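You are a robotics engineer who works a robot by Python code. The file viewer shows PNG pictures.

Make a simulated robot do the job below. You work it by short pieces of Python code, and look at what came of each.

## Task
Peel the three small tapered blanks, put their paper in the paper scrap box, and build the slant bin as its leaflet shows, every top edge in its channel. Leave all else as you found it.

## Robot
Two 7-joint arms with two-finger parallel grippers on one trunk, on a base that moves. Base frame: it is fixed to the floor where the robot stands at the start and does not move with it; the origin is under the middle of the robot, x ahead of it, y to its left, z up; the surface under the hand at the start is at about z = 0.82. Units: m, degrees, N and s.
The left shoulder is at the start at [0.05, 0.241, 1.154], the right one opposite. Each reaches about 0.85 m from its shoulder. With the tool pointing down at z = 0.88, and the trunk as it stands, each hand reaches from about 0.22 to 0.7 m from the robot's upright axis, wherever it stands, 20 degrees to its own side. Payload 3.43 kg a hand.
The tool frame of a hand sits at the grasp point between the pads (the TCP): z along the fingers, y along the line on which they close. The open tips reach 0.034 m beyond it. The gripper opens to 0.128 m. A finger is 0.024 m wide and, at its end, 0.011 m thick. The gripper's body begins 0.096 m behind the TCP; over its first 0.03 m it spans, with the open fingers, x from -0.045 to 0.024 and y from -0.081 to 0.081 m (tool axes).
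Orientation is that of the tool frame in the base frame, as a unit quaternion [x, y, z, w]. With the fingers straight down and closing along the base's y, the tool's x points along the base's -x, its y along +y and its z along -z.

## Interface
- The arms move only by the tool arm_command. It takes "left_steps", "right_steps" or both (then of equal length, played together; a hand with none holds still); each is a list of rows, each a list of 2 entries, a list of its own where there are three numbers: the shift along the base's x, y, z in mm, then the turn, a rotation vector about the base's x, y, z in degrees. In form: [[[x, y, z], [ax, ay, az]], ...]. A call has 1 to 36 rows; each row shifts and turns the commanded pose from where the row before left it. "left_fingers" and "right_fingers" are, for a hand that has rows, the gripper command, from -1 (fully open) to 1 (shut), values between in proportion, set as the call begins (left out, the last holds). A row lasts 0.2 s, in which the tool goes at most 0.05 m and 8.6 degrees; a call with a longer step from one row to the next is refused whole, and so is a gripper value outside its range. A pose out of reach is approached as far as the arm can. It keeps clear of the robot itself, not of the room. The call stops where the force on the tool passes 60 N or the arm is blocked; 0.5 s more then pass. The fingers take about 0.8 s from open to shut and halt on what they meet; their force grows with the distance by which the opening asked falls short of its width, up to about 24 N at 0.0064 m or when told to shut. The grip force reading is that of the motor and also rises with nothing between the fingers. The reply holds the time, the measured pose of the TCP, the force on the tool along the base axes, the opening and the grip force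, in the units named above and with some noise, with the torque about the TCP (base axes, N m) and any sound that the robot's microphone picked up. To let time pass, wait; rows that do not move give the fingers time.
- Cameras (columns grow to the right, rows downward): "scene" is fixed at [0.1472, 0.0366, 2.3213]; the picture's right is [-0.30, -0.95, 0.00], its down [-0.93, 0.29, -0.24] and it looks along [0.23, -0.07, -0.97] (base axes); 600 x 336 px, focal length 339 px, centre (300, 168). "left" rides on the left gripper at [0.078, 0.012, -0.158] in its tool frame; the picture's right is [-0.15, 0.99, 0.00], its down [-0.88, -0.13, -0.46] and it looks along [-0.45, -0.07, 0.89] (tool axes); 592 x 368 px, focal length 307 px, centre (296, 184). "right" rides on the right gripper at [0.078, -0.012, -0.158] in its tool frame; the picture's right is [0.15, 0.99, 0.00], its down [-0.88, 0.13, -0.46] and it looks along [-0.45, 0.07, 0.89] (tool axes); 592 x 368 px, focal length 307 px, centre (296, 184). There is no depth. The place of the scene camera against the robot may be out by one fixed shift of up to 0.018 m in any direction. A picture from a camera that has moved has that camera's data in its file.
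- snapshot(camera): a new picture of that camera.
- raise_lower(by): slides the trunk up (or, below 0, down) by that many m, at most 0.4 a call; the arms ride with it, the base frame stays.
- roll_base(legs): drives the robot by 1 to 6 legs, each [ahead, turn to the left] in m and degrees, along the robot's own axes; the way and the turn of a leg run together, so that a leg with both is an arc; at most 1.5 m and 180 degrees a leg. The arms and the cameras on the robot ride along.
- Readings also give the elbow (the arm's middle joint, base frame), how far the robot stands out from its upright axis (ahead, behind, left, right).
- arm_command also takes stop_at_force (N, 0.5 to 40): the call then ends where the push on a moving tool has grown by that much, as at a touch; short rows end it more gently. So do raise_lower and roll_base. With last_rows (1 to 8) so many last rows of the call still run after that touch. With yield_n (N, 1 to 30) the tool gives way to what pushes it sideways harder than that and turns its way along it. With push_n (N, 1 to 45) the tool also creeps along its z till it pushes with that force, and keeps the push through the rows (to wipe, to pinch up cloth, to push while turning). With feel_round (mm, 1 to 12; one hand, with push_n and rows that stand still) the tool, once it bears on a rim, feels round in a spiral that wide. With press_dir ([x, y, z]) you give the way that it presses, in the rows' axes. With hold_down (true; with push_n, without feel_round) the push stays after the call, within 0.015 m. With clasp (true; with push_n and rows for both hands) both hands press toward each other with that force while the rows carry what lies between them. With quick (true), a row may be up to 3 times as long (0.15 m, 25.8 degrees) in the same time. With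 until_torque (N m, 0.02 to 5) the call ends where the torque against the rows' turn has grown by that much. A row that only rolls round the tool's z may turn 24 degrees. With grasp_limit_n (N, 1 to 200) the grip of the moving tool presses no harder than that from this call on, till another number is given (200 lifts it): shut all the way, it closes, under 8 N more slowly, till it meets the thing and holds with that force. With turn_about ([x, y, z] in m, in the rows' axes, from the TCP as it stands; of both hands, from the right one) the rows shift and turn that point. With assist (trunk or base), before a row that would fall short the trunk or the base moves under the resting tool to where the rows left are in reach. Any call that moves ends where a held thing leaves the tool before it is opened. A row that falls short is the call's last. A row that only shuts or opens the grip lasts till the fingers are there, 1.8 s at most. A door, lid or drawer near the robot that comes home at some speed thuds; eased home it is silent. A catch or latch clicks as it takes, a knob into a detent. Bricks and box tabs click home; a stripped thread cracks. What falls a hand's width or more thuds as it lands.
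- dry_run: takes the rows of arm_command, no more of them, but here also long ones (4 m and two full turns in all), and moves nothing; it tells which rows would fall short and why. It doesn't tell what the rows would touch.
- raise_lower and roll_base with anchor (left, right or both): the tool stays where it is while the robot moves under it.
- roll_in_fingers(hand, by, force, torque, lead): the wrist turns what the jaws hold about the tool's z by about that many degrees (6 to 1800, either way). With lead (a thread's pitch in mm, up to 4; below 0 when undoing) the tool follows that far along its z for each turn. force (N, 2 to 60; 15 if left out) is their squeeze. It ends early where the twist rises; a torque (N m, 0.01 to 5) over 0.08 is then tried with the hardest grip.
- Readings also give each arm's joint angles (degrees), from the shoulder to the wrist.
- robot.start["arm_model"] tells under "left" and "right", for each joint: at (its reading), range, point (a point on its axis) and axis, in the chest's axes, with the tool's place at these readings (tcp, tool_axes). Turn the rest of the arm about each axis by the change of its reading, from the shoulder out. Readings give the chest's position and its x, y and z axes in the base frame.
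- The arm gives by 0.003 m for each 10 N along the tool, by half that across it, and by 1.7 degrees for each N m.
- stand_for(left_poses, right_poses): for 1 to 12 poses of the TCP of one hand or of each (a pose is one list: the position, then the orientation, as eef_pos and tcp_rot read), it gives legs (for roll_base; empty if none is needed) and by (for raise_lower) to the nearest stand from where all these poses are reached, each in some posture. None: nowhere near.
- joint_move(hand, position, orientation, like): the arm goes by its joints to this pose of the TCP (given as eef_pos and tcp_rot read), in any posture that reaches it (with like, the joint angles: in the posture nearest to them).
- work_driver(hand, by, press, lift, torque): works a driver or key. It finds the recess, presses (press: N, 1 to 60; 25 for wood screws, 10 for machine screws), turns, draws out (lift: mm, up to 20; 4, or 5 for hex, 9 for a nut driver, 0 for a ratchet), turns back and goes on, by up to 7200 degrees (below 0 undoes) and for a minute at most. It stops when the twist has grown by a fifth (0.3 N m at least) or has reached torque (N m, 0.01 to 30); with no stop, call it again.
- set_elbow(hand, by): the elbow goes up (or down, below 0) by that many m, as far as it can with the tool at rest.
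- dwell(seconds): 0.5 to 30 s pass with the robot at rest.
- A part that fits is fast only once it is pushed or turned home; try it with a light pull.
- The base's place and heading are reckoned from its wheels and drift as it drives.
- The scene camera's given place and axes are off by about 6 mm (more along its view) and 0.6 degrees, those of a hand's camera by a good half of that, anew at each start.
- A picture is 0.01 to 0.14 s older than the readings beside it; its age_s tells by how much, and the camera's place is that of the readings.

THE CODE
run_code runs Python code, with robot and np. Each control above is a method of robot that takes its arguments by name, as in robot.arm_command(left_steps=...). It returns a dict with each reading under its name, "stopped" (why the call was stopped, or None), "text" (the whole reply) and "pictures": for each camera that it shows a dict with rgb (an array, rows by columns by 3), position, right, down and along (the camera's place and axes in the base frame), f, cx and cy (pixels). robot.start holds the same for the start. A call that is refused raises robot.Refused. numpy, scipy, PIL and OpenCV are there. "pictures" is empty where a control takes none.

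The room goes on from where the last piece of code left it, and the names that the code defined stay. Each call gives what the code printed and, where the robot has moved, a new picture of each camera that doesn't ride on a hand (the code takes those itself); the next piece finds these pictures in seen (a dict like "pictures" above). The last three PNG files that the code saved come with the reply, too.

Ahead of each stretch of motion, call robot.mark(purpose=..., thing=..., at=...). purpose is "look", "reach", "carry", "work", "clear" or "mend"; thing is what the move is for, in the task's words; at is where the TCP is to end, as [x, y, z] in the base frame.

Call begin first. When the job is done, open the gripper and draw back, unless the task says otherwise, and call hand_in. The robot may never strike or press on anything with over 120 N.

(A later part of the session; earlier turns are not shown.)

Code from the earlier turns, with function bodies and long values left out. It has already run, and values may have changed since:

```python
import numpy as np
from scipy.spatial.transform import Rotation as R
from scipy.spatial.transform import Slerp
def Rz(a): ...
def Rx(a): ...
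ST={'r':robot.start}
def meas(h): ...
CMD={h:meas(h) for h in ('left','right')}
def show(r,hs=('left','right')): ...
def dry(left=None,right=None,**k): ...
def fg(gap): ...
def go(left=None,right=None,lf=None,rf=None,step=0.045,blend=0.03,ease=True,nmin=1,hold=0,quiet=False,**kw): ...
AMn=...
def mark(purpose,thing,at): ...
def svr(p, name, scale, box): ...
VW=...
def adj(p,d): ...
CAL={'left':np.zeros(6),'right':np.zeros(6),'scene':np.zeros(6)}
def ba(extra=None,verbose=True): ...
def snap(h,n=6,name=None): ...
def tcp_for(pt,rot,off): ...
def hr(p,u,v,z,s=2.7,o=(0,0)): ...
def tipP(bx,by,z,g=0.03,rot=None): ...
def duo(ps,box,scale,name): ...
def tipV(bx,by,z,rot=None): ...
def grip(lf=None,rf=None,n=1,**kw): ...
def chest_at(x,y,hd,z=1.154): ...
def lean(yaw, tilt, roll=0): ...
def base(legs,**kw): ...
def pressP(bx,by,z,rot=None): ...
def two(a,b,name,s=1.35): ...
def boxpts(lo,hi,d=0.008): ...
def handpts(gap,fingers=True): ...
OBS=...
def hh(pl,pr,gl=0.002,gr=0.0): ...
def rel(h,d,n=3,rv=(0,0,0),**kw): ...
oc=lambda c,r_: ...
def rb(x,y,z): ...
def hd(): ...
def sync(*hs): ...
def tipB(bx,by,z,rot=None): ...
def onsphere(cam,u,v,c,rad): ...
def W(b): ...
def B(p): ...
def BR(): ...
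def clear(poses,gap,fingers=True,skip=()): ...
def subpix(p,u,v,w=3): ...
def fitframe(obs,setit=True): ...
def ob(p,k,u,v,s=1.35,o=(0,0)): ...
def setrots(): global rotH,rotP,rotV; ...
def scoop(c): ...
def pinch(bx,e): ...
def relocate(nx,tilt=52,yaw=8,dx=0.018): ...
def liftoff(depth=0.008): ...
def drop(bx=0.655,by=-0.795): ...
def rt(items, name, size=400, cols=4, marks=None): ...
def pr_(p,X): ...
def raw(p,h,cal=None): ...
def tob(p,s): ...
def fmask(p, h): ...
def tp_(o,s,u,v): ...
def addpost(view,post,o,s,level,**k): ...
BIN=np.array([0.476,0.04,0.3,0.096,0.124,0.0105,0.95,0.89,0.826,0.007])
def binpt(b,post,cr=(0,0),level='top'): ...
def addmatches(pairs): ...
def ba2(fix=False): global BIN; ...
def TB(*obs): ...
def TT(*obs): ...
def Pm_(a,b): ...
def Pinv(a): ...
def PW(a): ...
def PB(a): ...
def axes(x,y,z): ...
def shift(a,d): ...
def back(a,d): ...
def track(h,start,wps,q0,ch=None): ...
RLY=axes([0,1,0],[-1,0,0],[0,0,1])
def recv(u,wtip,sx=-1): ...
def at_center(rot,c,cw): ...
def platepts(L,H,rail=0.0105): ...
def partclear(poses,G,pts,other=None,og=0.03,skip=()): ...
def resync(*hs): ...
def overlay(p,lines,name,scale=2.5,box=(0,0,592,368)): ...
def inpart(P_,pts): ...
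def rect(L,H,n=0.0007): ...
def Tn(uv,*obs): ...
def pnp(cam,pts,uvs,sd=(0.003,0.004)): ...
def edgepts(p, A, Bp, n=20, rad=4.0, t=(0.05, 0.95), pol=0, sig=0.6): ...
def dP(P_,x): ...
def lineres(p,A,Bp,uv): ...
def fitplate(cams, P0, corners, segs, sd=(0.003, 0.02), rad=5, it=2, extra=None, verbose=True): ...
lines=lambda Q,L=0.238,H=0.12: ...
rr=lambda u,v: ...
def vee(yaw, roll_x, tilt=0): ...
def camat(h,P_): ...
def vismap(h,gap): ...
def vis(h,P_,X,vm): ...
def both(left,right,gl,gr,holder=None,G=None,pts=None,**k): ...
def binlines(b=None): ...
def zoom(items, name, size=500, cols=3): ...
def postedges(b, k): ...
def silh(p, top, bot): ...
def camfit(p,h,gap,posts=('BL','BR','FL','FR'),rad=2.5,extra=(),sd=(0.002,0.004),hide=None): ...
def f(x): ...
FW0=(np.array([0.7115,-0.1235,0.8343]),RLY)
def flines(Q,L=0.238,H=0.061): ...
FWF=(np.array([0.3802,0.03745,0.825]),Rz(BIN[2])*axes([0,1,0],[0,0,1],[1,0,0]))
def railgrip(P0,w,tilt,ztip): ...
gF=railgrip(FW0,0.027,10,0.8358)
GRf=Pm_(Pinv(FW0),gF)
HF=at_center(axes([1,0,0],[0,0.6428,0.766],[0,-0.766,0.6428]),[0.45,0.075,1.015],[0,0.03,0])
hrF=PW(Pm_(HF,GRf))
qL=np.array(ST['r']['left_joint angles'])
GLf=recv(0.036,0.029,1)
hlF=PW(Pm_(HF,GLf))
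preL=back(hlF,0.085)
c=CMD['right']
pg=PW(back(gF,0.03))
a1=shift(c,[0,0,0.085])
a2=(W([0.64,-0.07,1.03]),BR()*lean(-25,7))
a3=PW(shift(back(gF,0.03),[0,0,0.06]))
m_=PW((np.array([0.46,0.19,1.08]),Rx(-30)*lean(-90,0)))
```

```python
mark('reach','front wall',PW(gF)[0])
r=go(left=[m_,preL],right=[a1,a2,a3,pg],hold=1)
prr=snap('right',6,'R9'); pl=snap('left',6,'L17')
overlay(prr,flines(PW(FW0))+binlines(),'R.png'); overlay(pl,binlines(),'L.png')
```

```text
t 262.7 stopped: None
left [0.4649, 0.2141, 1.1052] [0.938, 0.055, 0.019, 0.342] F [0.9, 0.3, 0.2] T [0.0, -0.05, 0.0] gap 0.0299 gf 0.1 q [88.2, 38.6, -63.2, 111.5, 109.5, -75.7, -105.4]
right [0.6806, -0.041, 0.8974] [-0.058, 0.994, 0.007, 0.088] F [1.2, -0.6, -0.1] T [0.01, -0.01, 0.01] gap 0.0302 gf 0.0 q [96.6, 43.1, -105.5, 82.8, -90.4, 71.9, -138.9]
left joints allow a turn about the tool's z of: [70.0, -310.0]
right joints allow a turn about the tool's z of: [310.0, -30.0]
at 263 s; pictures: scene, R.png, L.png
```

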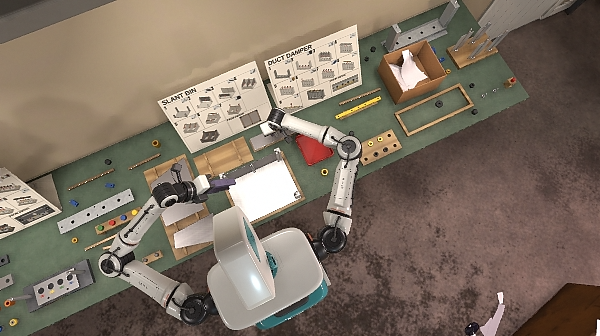

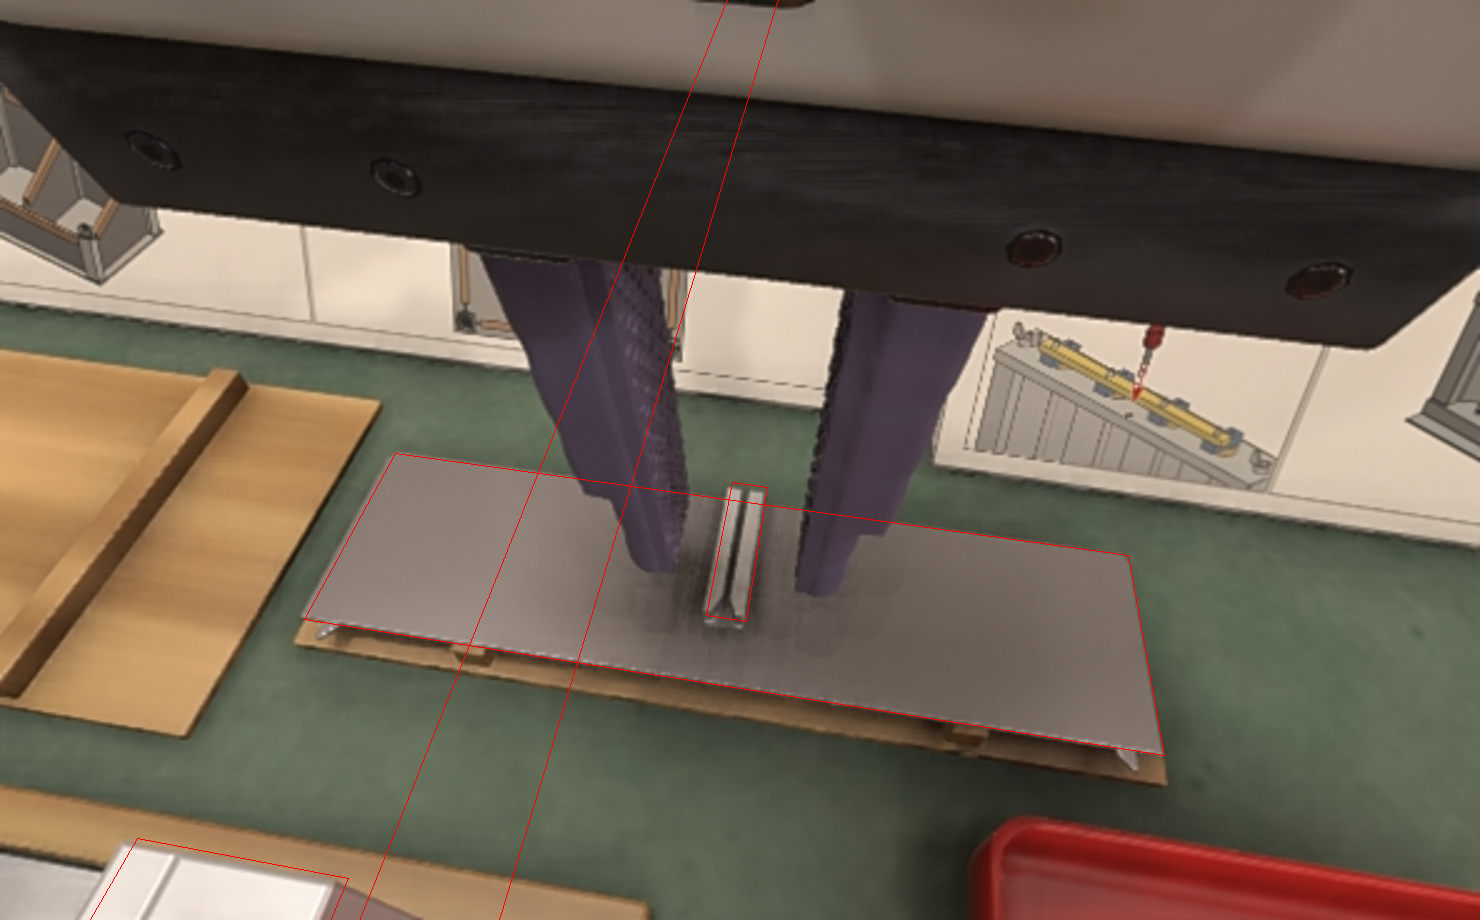

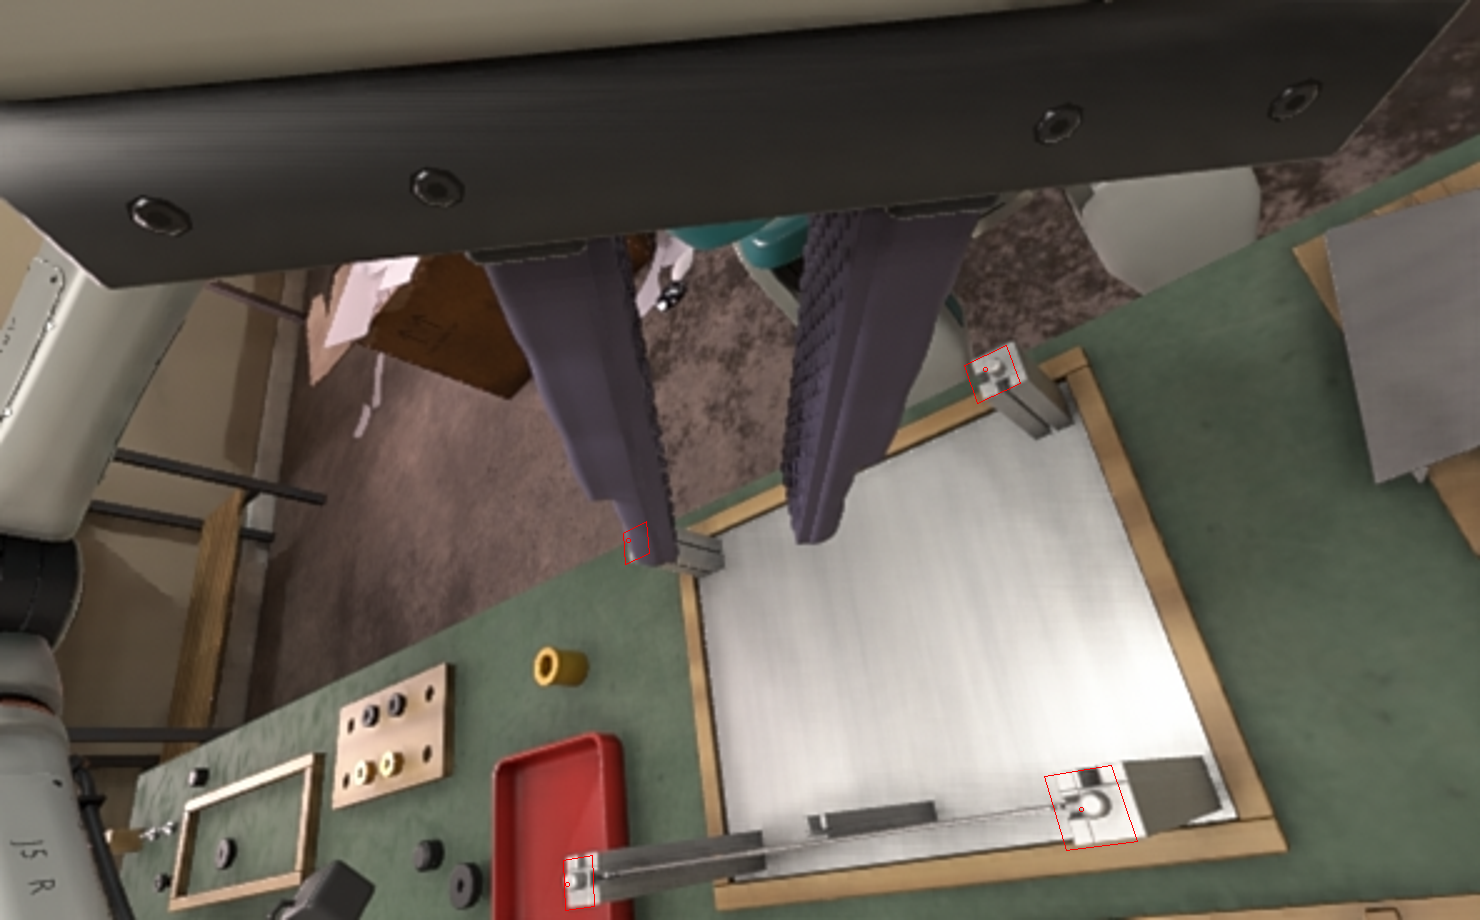

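```python
CF=np.array(rect(0.238,0.061))[:4]
Pf=fitplate([prr],PW(FW0),CF,[[(0,1,0.05,0.4),(0,1,0.75,0.95),(1,2,0.15,0.9),(2,3,0.05,0.95),(3,0,0.1,0.85)]],sd=(np.array([0.003,0.003,0.001]),np.array([0.002,0.002,0.02])),rad=3)
FW1=PB(Pf); gF=railgrip(FW1,0.027,10,0.8363); print(gF[0],FW1[0])
r=go(right=[PW(gF)],step=0.008,stop_at_force=3)
p1=snap('right',4)
if not r['stopped']:
    r=grip(rf=1,n=1); p2=snap('right',4); two(p1,p2,'R.png')
```

```text
d mm [0.8 0.3 1. ] deg [ 0.03  0.01 -0.18] res [(0, 1, 14, 0.03, 0.61), (0, 1, 14, -0.01, 0.06), (1, 2, 14, -0.0, 0.06), (2, 3, 14, -0.06, 0.1), (3, 0, 14, 0.01, 0.06)]
[ 0.6783 -0.1225  0.8719] [ 0.7112 -0.1227  0.8353]
t 264.8 stopped: stopped in row 5 (right hand): the force on the tool changed by as much as was asked; the commanded pose now lies on the row's line, as far along as the tool got
right [0.6865, -0.0397, 0.871] [-0.054, 0.995, 0.006, 0.087] F [-0.2, -0.3, 0.5] T [0.0, 0.01, 0.02] gap 0.0302 gf 0.1 q [93.6, 41.6, -106.0, 80.6, -91.7, 69.2, -138.6]
right joints allow a turn about the tool's z of: [310.0, -30.0]
stopped in row 5 (right hand): the force on the tool changed by as much as was asked; the commanded pose now lies on the row's line, as far along as the tool got
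at 265 s; pictures: scene
```

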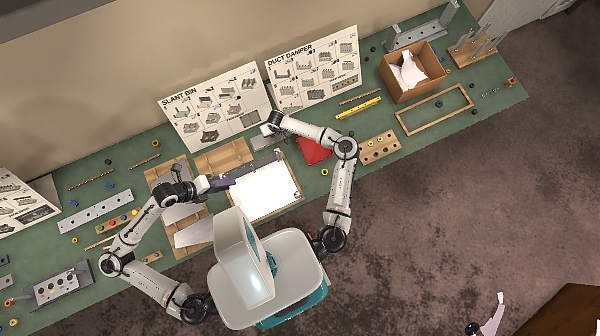

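```python
r=grip(rf=1,n=1); p2=snap('right',4)
if 0.009<r['right_finger_gap']<0.013:
    mark('carry','front wall',hrF[0])
    r=go(right=[shift(CMD['right'],[0,0,0.05])],step=0.02); p3=snap('right',6,'R10')
    two(p2,p3,'R.png')
    Pf=fitplate([p3],Pm_(meas('right'),Pinv(Pm_(Pinv(FW1),gF))),CF,[[(0,1,0.05,0.4),(0,1,0.75,0.95),(1,2,0.15,0.9),(2,3,0.05,0.95),(3,0,0.1,0.85)]],sd=(0.003,0.02),rad=4)
    GRf=Pm_(Pinv(Pf),meas('right')); print(GRf[0],GRf[1].as_matrix())
```

```text
t 265.8 stopped: None
right [0.6865, -0.0397, 0.8711] [-0.054, 0.995, 0.006, 0.087] F [-0.1, -0.5, 0.0] T [-0.03, 0.0, -0.01] gap 0.011 gf 23.7 q [93.6, 41.6, -106.0, 80.6, -91.7, 69.2, -138.6]
right joints allow a turn about the tool's z of: [310.0, -30.0]
t 267.0 stopped: None
right [0.6854, -0.039, 0.9184] [-0.054, 0.995, 0.006, 0.086] F [0.0, 0.3, -2.6] T [0.02, -0.01, 0.02] gap 0.011 gf 23.5 q [98.0, 42.5, -103.8, 81.6, -89.3, 74.9, -139.3]
right joints allow a turn about the tool's z of: [310.0, -30.0]
d mm [-0.8 -0.5  2.3] deg [-0.16  0.12 -0.13] res [(0, 1, 14, -0.0, 0.3), (0, 1, 14, 0.0, 0.07), (1, 2, 13, 0.0, 0.04), (2, 3, 14, -0.07, 0.17), (3, 0, 14, 0.02, 0.1)]
[0.0007 0.0333 0.0344] [[-0.0019  1.      0.0025]
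 [ 0.9853  0.0023 -0.1709]
 [-0.1709  0.0021 -0.9853]]
at 267 s; pictures: scene, R.png
```

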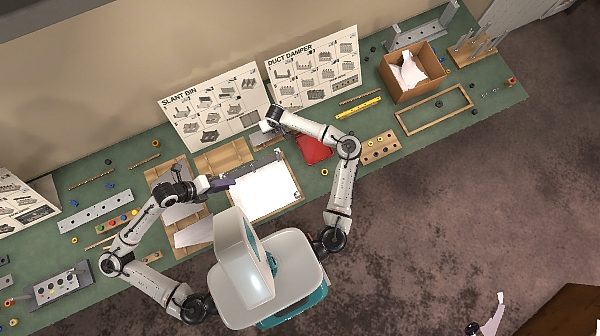

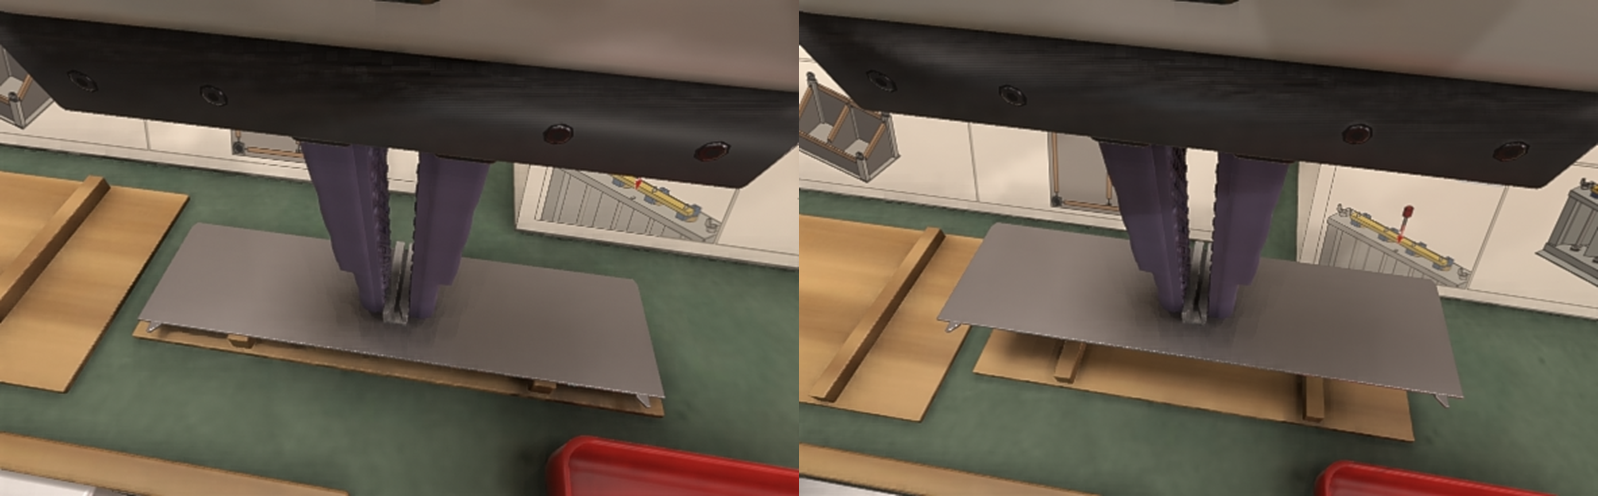

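```python
hrF=PW(Pm_(HF,GRf)); PPF=platepts(0.238,0.07)
c=CMD['right']
a1=(c[0]+[0,0,0.11],c[1]); a2=PW((np.array([0.56,-0.05,1.055]),Rx(18)*lean(-50,4)))
both(None,[a1,a2,hrF],0.03,0.011,'right',GRf,PPF,step=0.04)
dry(right=[a1,a2,hrF])
```

```text
19 hands [0.203, 0.204, 0.207, 0.2, 0.187, 0.176, 0.168, 0.16, 0.154, 0.148, 0.139, 0.131, 0.125, 0.111, 0.097, 0.085, 0.077, 0.071, 0.068]
part-other ['-', '-', '-', '-', '-', '-', '-', '-', '-', '-', '-', '-', '-', '-', '-', '-', '-', '-', '-'] part {'postBR': 0.038, 'backwall': 0.036}
left {} right {}
17 every row is in reach
at 267 s; pictures: scene
```

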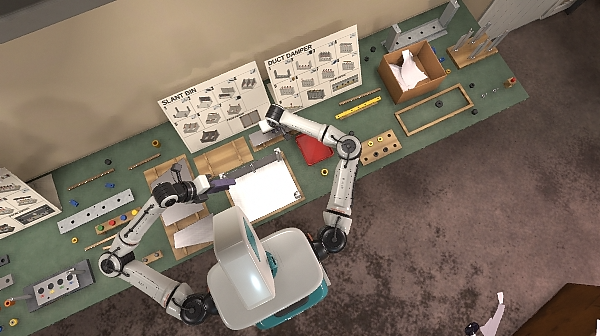

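```python
r=go(right=[a1,a2,hrF],step=0.04,hold=1)
prr=snap('right',6,'R11'); pl=snap('left',6,'L18')
Pq=Pm_(meas('right'),Pinv(GRf))
overlay(prr,flines(Pq),'R.png'); overlay(pl,flines(Pq)+binlines(),'L.png')
```

```text
t 271.2 stopped: None
right [0.4395, 0.1078, 1.0394] [0.624, 0.702, 0.229, -0.255] F [-0.1, 0.0, -2.3] T [-0.07, -0.03, 0.02] gap 0.011 gf 24.3 q [107.2, 61.9, -97.0, 127.5, -60.4, 55.3, -29.3]
right joints allow a turn about the tool's z of: [230.0, -150.0]
at 271 s; pictures: scene, R.png, L.png
```

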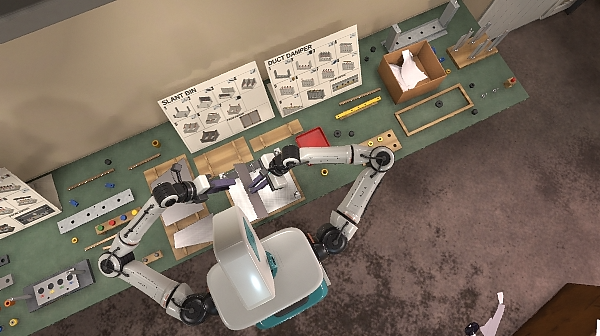

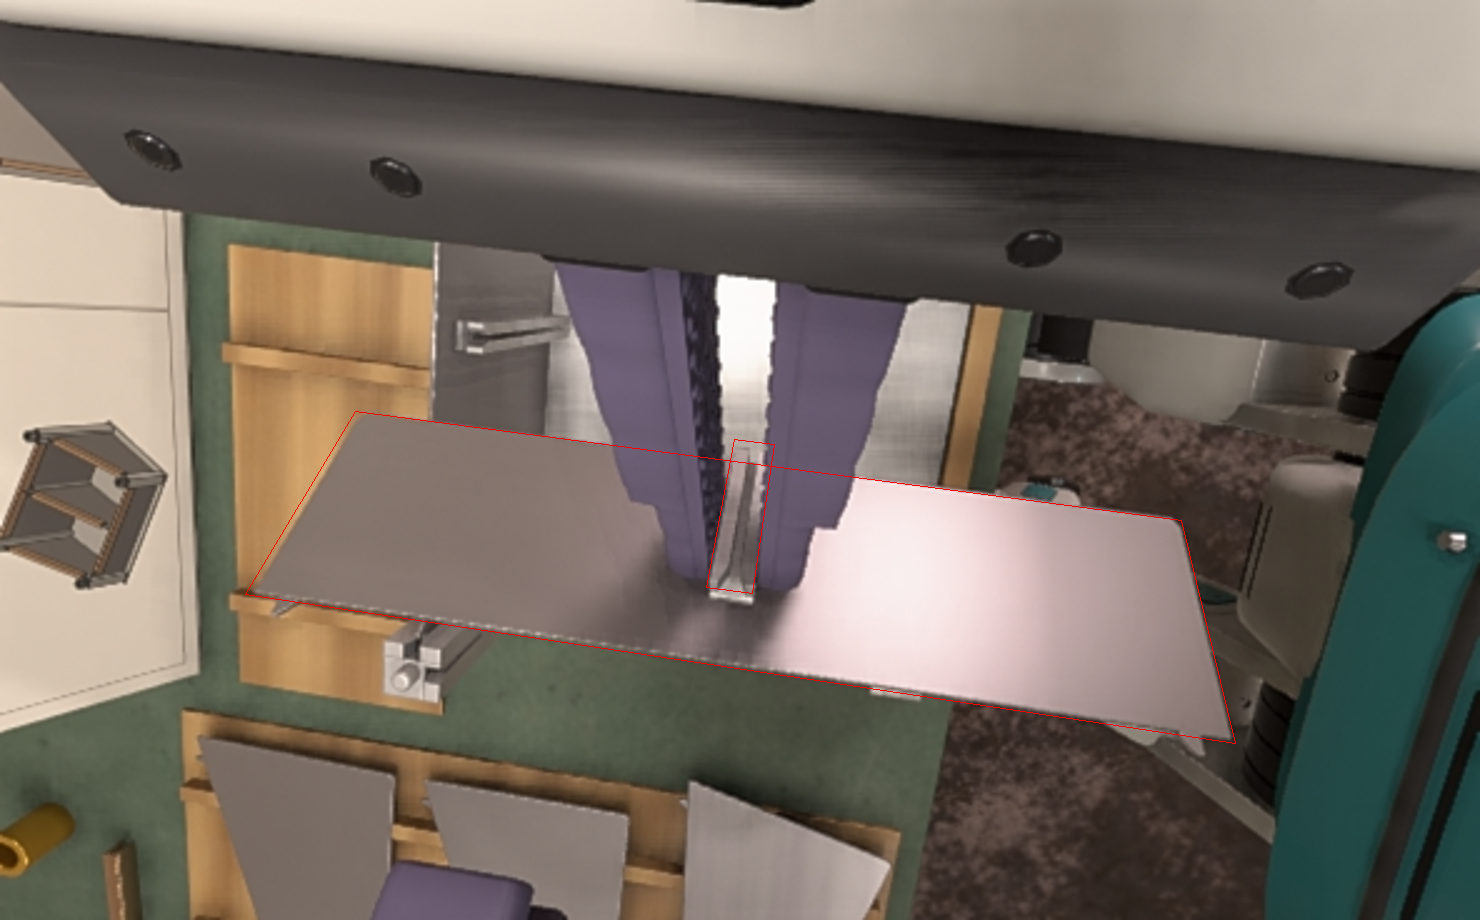

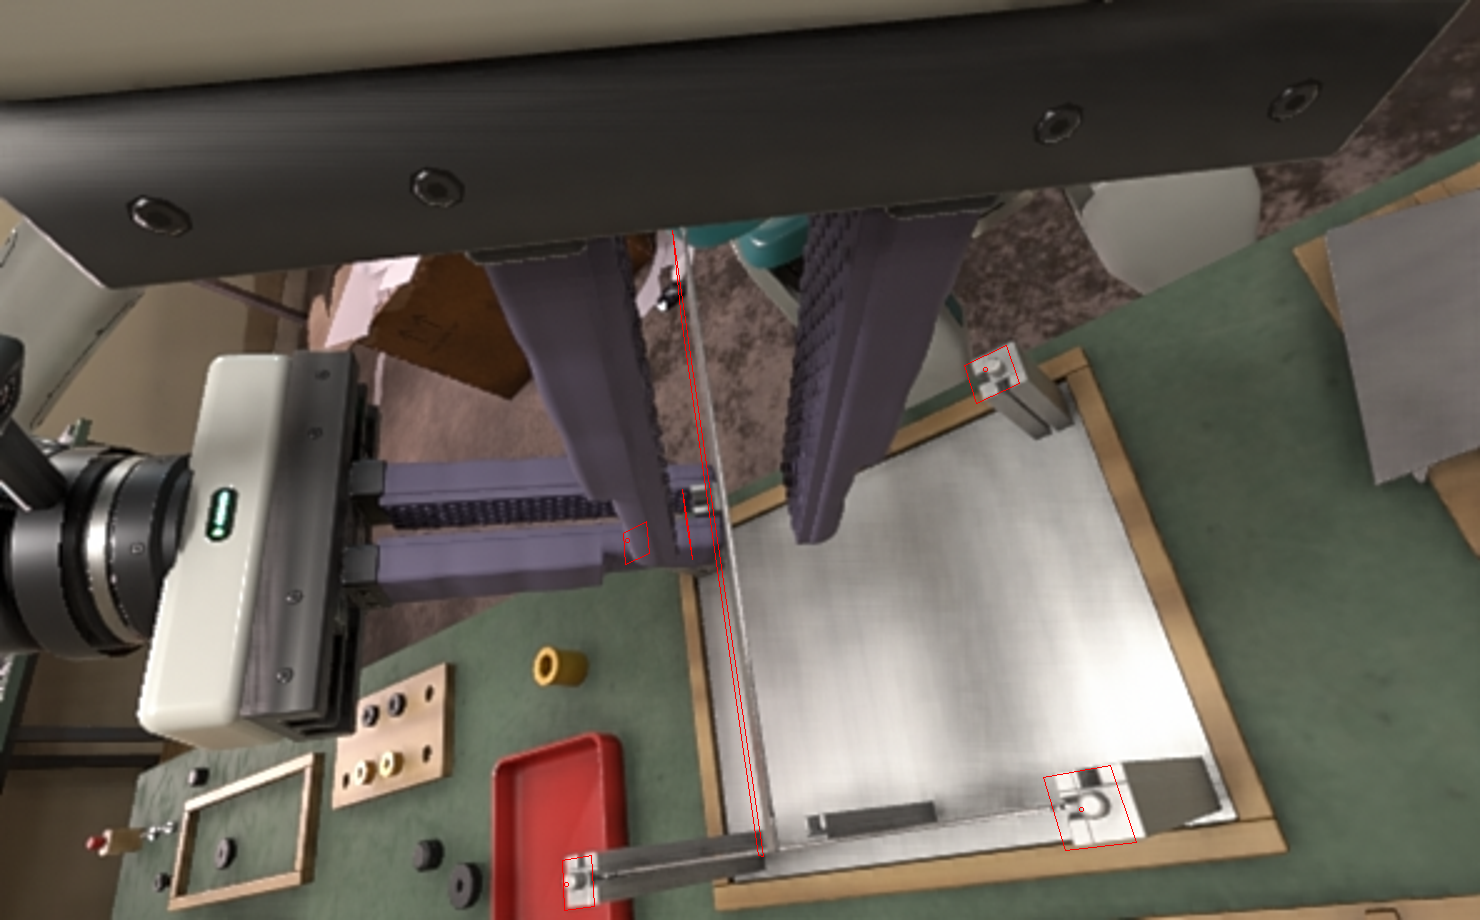

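```python
def camT(a,b):
    # transform that takes camera a onto camera b
    Ma=np.array([a['right'],a['down'],a['along']]).T; Mb=np.array([b['right'],b['down'],b['along']]).T
    Rr=R.from_matrix(Mb@np.linalg.inv(Ma)); return (b['position']-Rr.apply(a['position']),Rr)
p17=adj(VW['L17'][1],CAL['left'])
cl=camfit(adj(p17,np.array([-0.000,0,0,0,0,0])),'left',0.03,posts=('BL','BR','FL'),rad=6,sd=(0.004,0.006))
TL=camT(p17,cl); print('left true - read at TCP, mm',((Pm_(TL,meas('left'))[0]-meas('left')[0])*1000).round(1),np.degrees(TL[1].as_rotvec()))
cl2=dict(cl); cl2['rgb']=pl['rgb']
overlay(cl2,flines(Pq)+binlines(),'L.png',4,(200,80,500,368))
```

```text
cam shift mm [ 2.3 -3.1 -0. ] rot [-0.13  0.1  -0.08] n 79 mad px 0.22
left true - read at TCP, mm [ 1.9 -3.2  0.3] [-0.0544  0.1761 -0.0021]
at 271 s; pictures: L.png
```

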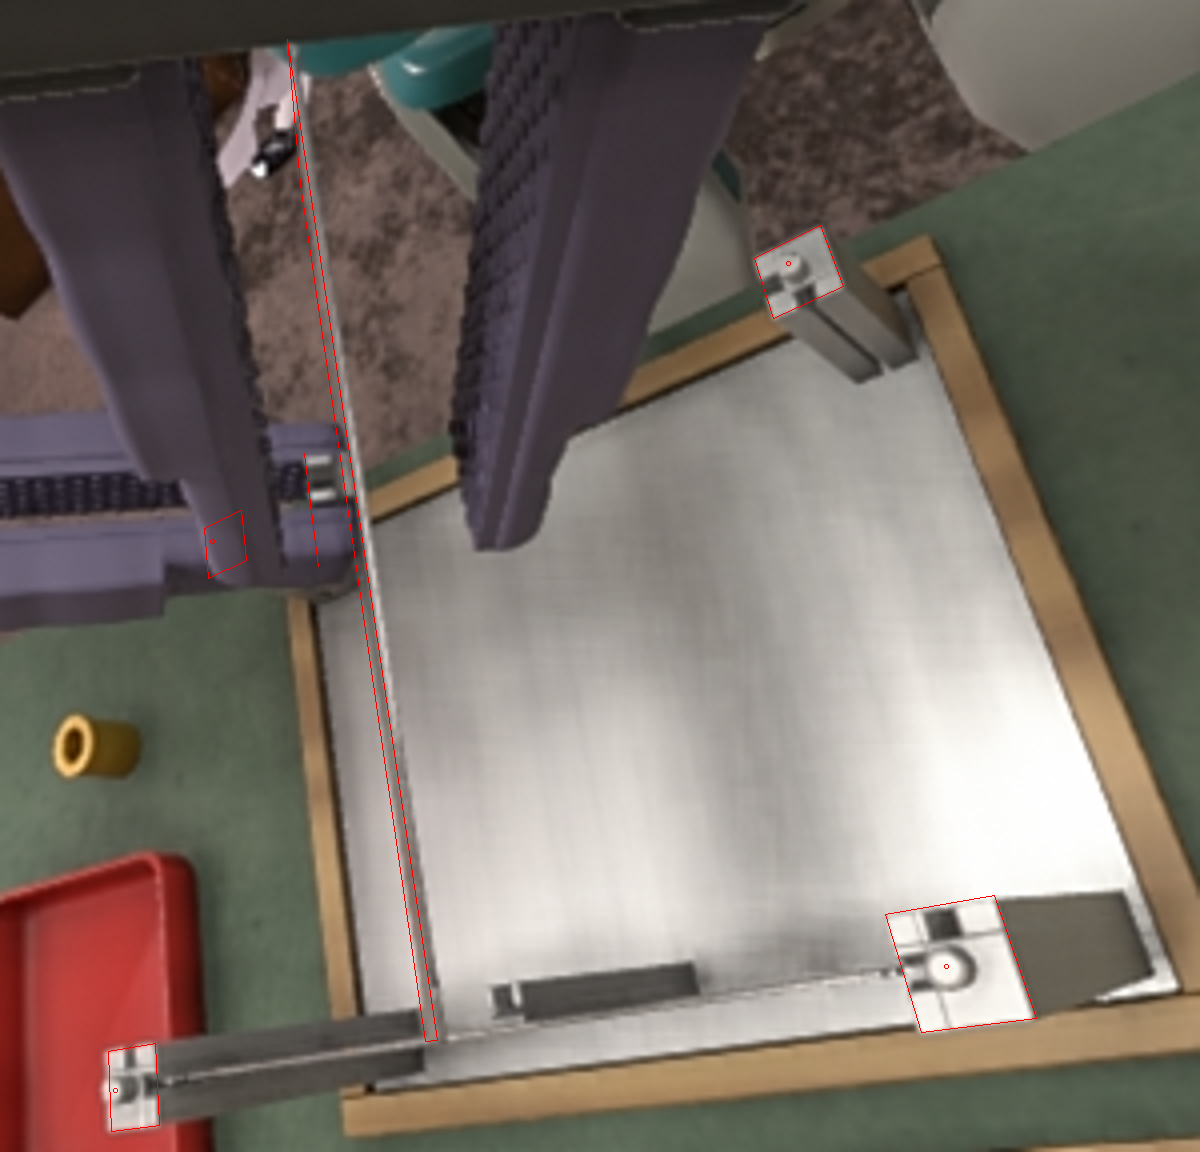

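```python
GLf=recv(0.037,0.029,1)
hlF=Pm_(Pinv(TL),Pm_(Pq,GLf)); hlF=shift(hlF,hlF[1].apply([0,0,0]))
mark('reach','front wall',hlF[0])
r=go(left=[back(hlF,0.05),hlF],step=0.025,hold=1)
prr=snap('right',6); pl=snap('left',6)
svr(pl,'L.png',4,(170,70,430,368)); overlay(prr,flines(Pq),'R.png')
```

```text
t 272.6 stopped: None
left [0.4693, 0.161, 1.0384] [0.938, 0.056, 0.019, 0.341] F [-0.6, -1.0, 0.6] T [-0.01, -0.01, 0.03] gap 0.0299 gf 0.2 q [83.9, 31.9, -70.1, 112.1, 99.5, -68.1, -101.7]
left joints allow a turn about the tool's z of: [70.0, -310.0]
at 273 s; pictures: scene, L.png, R.png
```

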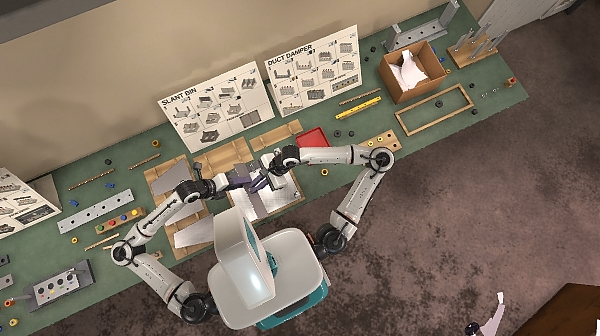

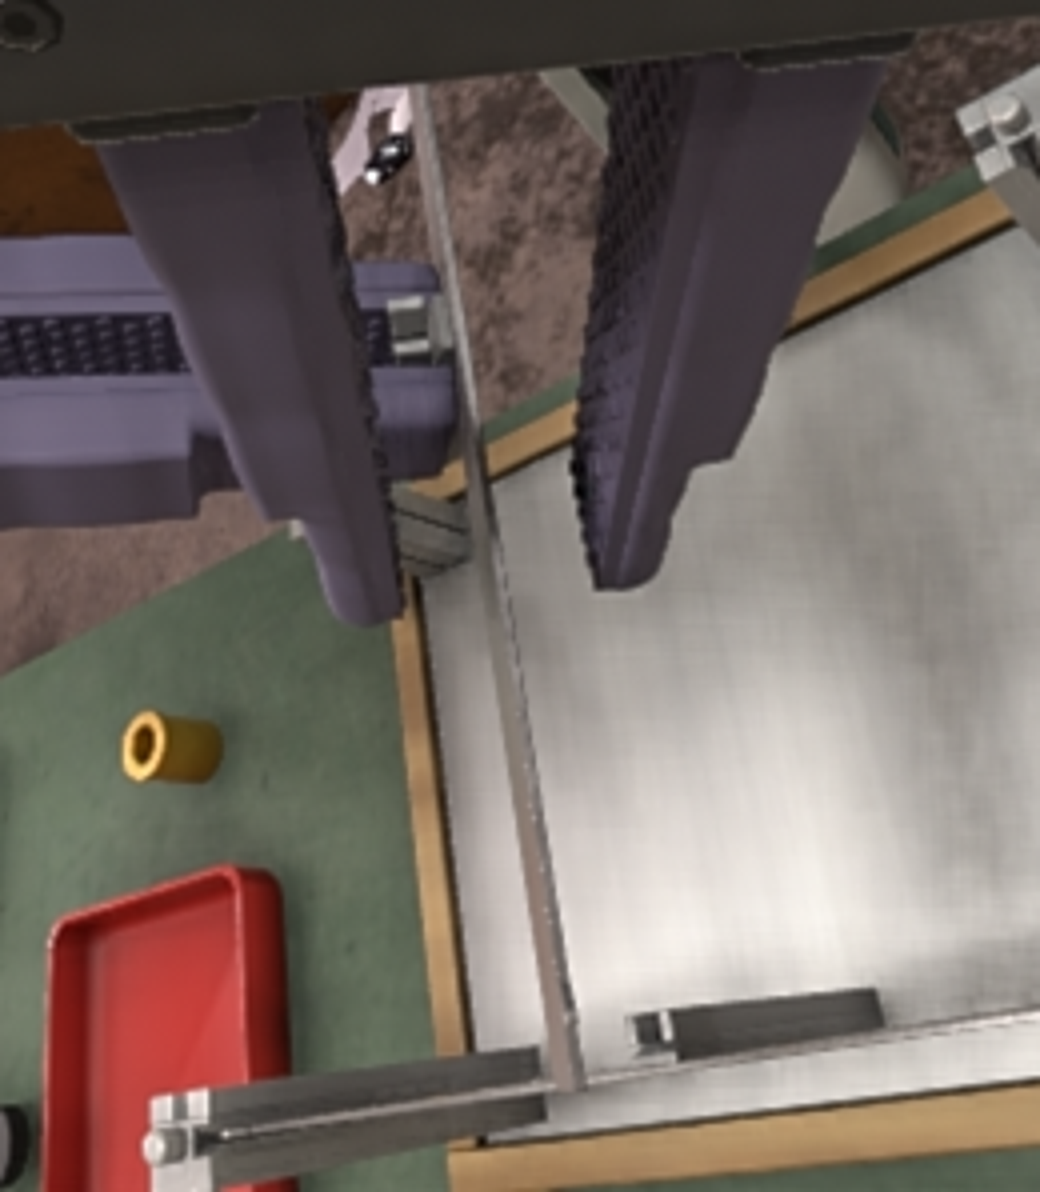

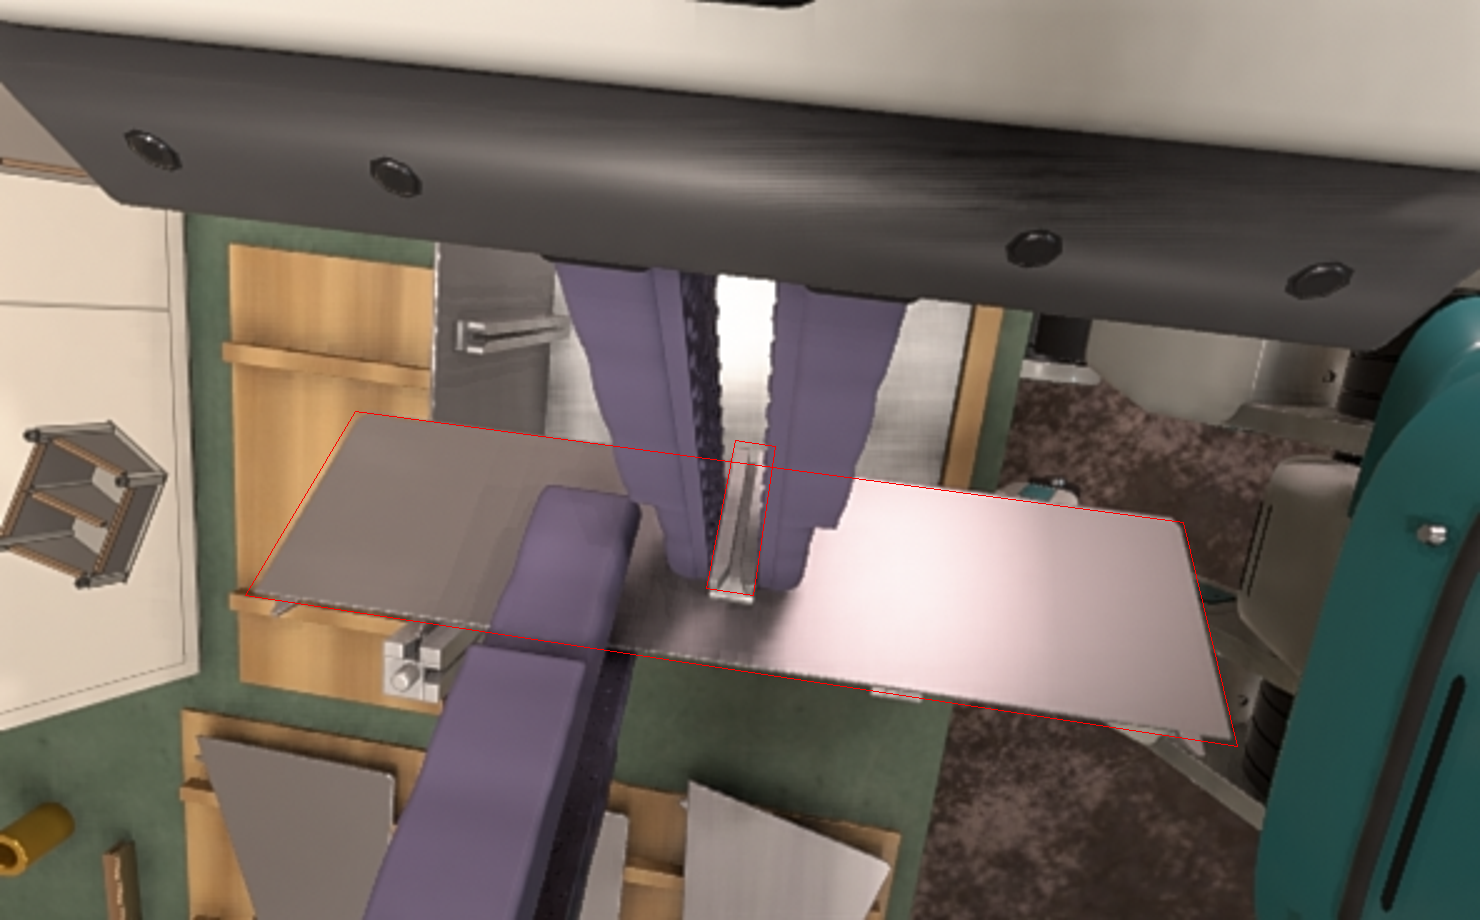

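```python
r=grip(lf=1,n=1); show(r,['right'])
assert r['left_finger_gap']<0.003
b1=back(CMD['right'],0.05)
mark('clear','front wall',b1[0])
r=grip(rf=fg(0.019),n=1,)
r=go(right=[b1],step=0.03,hold=1); show(r,['left'])
prr=snap('right',6,'R12')
overlay(prr,flines(Pq),'R.png')
finF=PW(Pm_(FWF,GLf)); hovF=shift(finF,[0,0,0.088])
vm=vismap('right',0.03); T=np.array([W(binpt(BIN,k)) for k in ('FL','FR')]); res=[]
for bx in (0.48,0.52,0.56):
  for by in (-0.12,-0.08,-0.04,0.0):
    for z in (1.0,1.04,1.08):
      for yaw in (-180,-150,-120,-90):
        for rx in (15,30,45):
            P_=PW((np.array([bx,by,z]),Rx(rx)*lean(yaw,0))); v,d=vis('right',P_,T,vm)
            if v.min()>16: res.append((float(d.sum().round(3)),bx,by,z,yaw,rx,v,d))
res.sort(key=lambda a:a[0])
for a in res[:30]: print(a,hh(hovF,PW((np.array(a[1:4]),Rx(a[5])*lean(a[4],0))),0,0.03))
```

```text
t 273.6 stopped: None
left [0.4696, 0.1619, 1.0407] [0.937, 0.056, 0.019, 0.343] F [1.4, -1.2, 1.8] T [-0.04, 0.05, 0.08] gap 0.0009 gf 23.9 q [83.9, 32.0, -70.1, 112.1, 99.6, -68.1, -101.8]
left joints allow a turn about the tool's z of: [70.0, -310.0]
t 273.6 stopped: None
right [0.4382, 0.1093, 1.0385] [0.624, 0.703, 0.228, -0.255] F [-0.5, 1.7, -3.1] T [-0.06, -0.04, 0.03] gap 0.011 gf 24.2 q [108.8, 61.6, -97.1, 127.1, -59.1, 56.0, -29.2]
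left joints allow a turn about the tool's z of: [70.0, -310.0]
t 274.5 stopped: None
right [0.4381, 0.1071, 1.0396] [0.623, 0.702, 0.232, -0.257] F [-0.3, -0.4, -0.5] T [0.0, -0.01, -0.02] gap 0.0189 gf 0.0 q [108.6, 62.1, -96.9, 127.3, -59.0, 55.8, -29.6]
right joints allow a turn about the tool's z of: [230.0, -150.0]
t 275.4 stopped: None
right [0.4423, 0.0749, 1.0775] [0.622, 0.702, 0.232, -0.257] F [0.8, -1.5, -0.1] T [0.01, 0.03, -0.05] gap 0.0189 gf 0.1 q [111.6, 66.8, -92.6, 124.8, -52.3, 64.1, -33.2]
right joints allow a turn about the tool's z of: [230.0, -140.0]
t 275.4 stopped: None
left [0.4697, 0.1609, 1.0392] [0.938, 0.055, 0.019, 0.341] F [0.5, 0.6, 0.3] T [0.06, -0.08, 0.0] gap 0.0009 gf 24.0 q [83.9, 32.0, -70.1, 112.1, 99.4, -68.1, -101.8]
right joints allow a turn about the tool's z of: [230.0, -140.0]
(0.752, 0.48, -0.04, 1.04, -150, 15, array([79., 21.]), array([0.401, 0.351])) 0.019
(0.789, 0.48, -0.08, 1.04, -150, 30, array([82., 20.]), array([0.444, 0.345])) 0.081
(0.814, 0.48, 0.0, 1.08, -180, 15, array([26., 19.]), array([0.428, 0.386])) 0.006
(0.821, 0.48, -0.12, 1.04, -180, 15, array([80., 24.]), array([0.468, 0.353])) 0.091
(0.837, 0.48, -0.12, 1.04, -150, 45, array([62., 21.]), array([0.489, 0.348])) 0.112
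(0.858, 0.52, -0.12, 1.04, -180, 15, array([53., 23.]), array([0.484, 0.374])) 0.097
(0.881, 0.48, -0.12, 1.08, -180, 15, array([91., 18.]), array([0.494, 0.387])) 0.096
(0.883, 0.48, -0.12, 1.08, -150, 30, array([69., 23.]), array([0.497, 0.386])) 0.109
(0.917, 0.52, -0.12, 1.08, -180, 15, array([65., 24.]), array([0.51 , 0.407])) 0.106
(0.928, 0.56, -0.12, 1.08, -120, 30, array([22., 26.]), array([0.511, 0.417])) 0.139
at 275 s; pictures: scene, R.png
```

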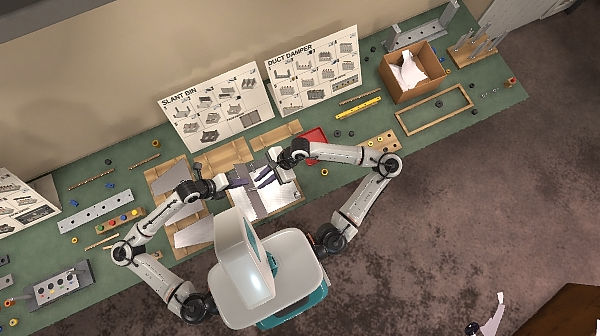

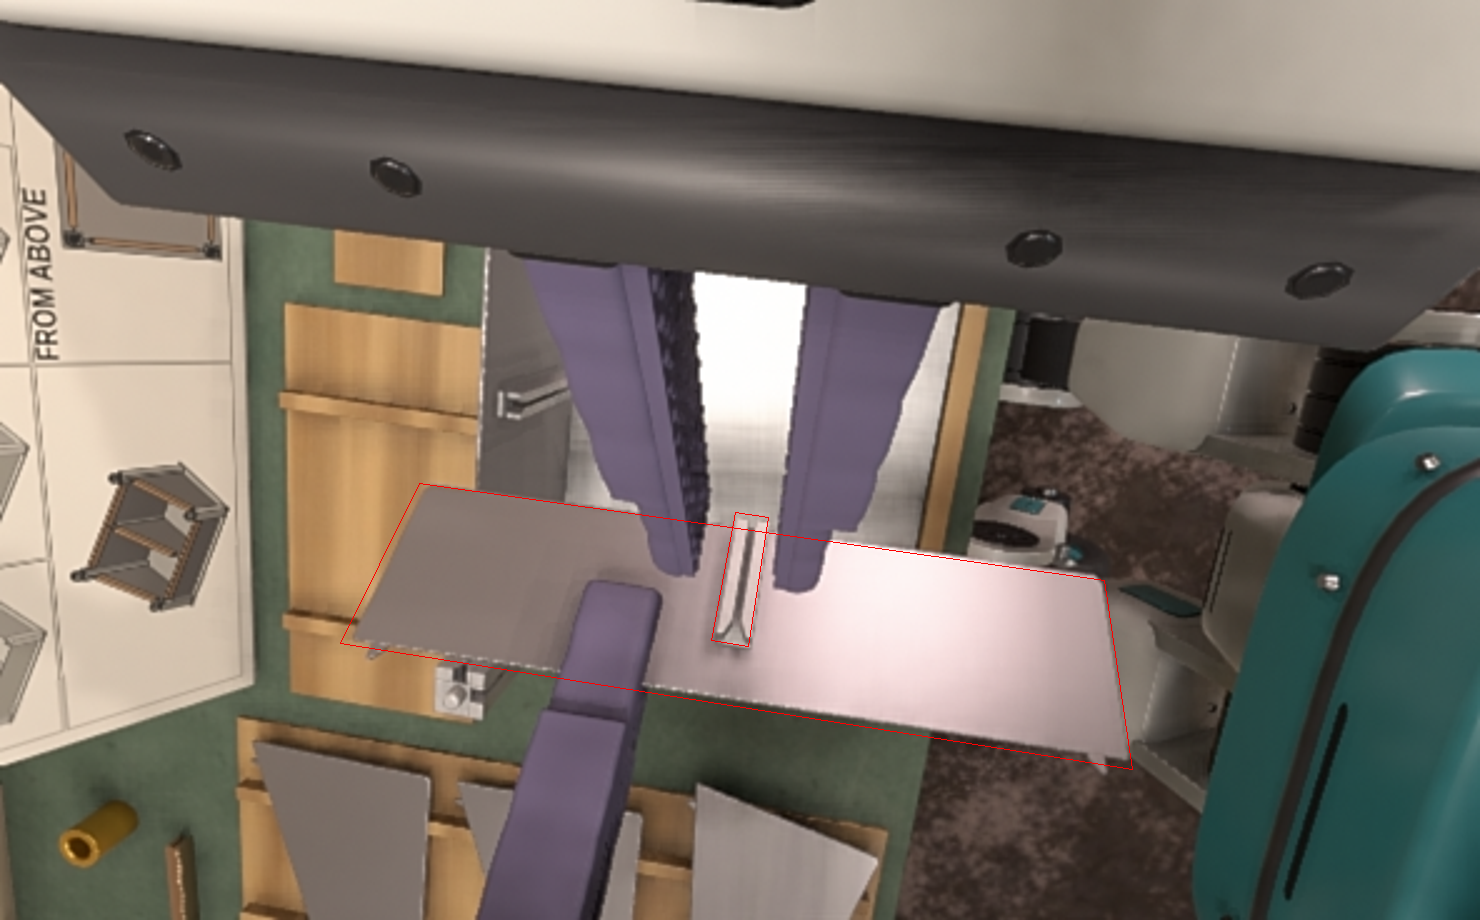

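```python
wtR=PW((np.array([0.48,-0.09,1.04]),Rx(28)*lean(-152,0)))
print(vis('right',wtR,T,vm))
corr=BR().apply([0,0,0])
hovF=shift(finF,[0,0,0.09])
a1=(0.45*CMD['left'][0]+0.55*hovF[0]+[0,0,0.03],Slerp([0,1],R.concatenate([CMD['left'][1],hovF[1]]))(0.6)); a2=shift(hovF,[0,0,0.03])
b2=PW((np.array([0.47,-0.05,1.08]),Rx(35)*lean(-115,0)))
both([a1,a2,hovF],[b2,wtR],0.0,0.03,'left',GLf,PPF,step=0.035)
dry(left=[a1,a2,hovF,finF],right=[b2,wtR])
```

```text
(array([79., 28.]), array([0.449, 0.347]))
19 hands [0.041, 0.048, 0.056, 0.061, 0.067, 0.072, 0.078, 0.083, 0.087, 0.089, 0.093, 0.094, 0.092, 0.091, 0.089, 0.088, 0.087, 0.088, 0.09]
part-other ['-', '-', '-', '-', '-', '-', '-', '-', '-', '-', '-', '-', '-', '-', '-', '-', '-', '-', '-'] part {'postFL': 0.013, 'postFR': 0.013, 'backwall': 0.029}
left {} right {}
17 every row is in reach
at 275 s; pictures: scene
```

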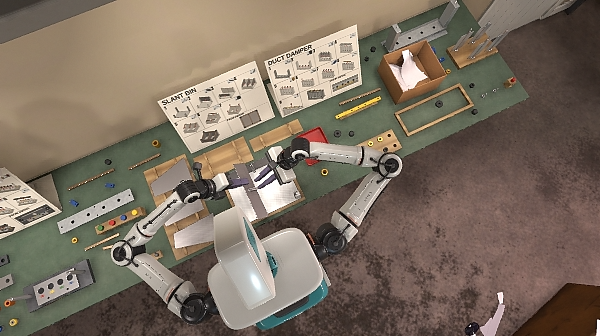

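```python
mark('carry','front wall',finF[0])
r=go(left=[a1,a2,hovF],right=[b2,wtR],rf=fg(0.03),step=0.035,hold=2)
pl=snap('left',8,'L19'); prr=snap('right',8,'R13')
Pq=Pm_(meas('left'),Pinv(GLf))
overlay(pl,flines(Pq)+binlines(),'L.png'); overlay(prr,flines(Pq)+binlines(),'R.png')
```

```text
t 280.4 stopped: None
left [0.3665, 0.1253, 0.9768] [0.666, 0.746, 0.0, 0.0] F [-0.2, -0.7, 0.2] T [0.09, 0.01, -0.06] gap 0.0009 gf 23.8 q [101.5, 1.4, -87.8, 108.4, 101.7, -88.8, 15.9]
right [0.4824, -0.0283, 1.0397] [0.927, 0.289, 0.046, -0.235] F [-0.1, 0.1, 0.0] T [0.0, -0.02, -0.03] gap 0.0295 gf 0.2 q [115.1, 72.9, -100.2, 116.6, -57.8, 79.2, 16.8]
left joints allow a turn about the tool's z of: [190.0, -190.0]
right joints allow a turn about the tool's z of: [160.0, -190.0]
at 280 s; pictures: scene, L.png, R.png
```

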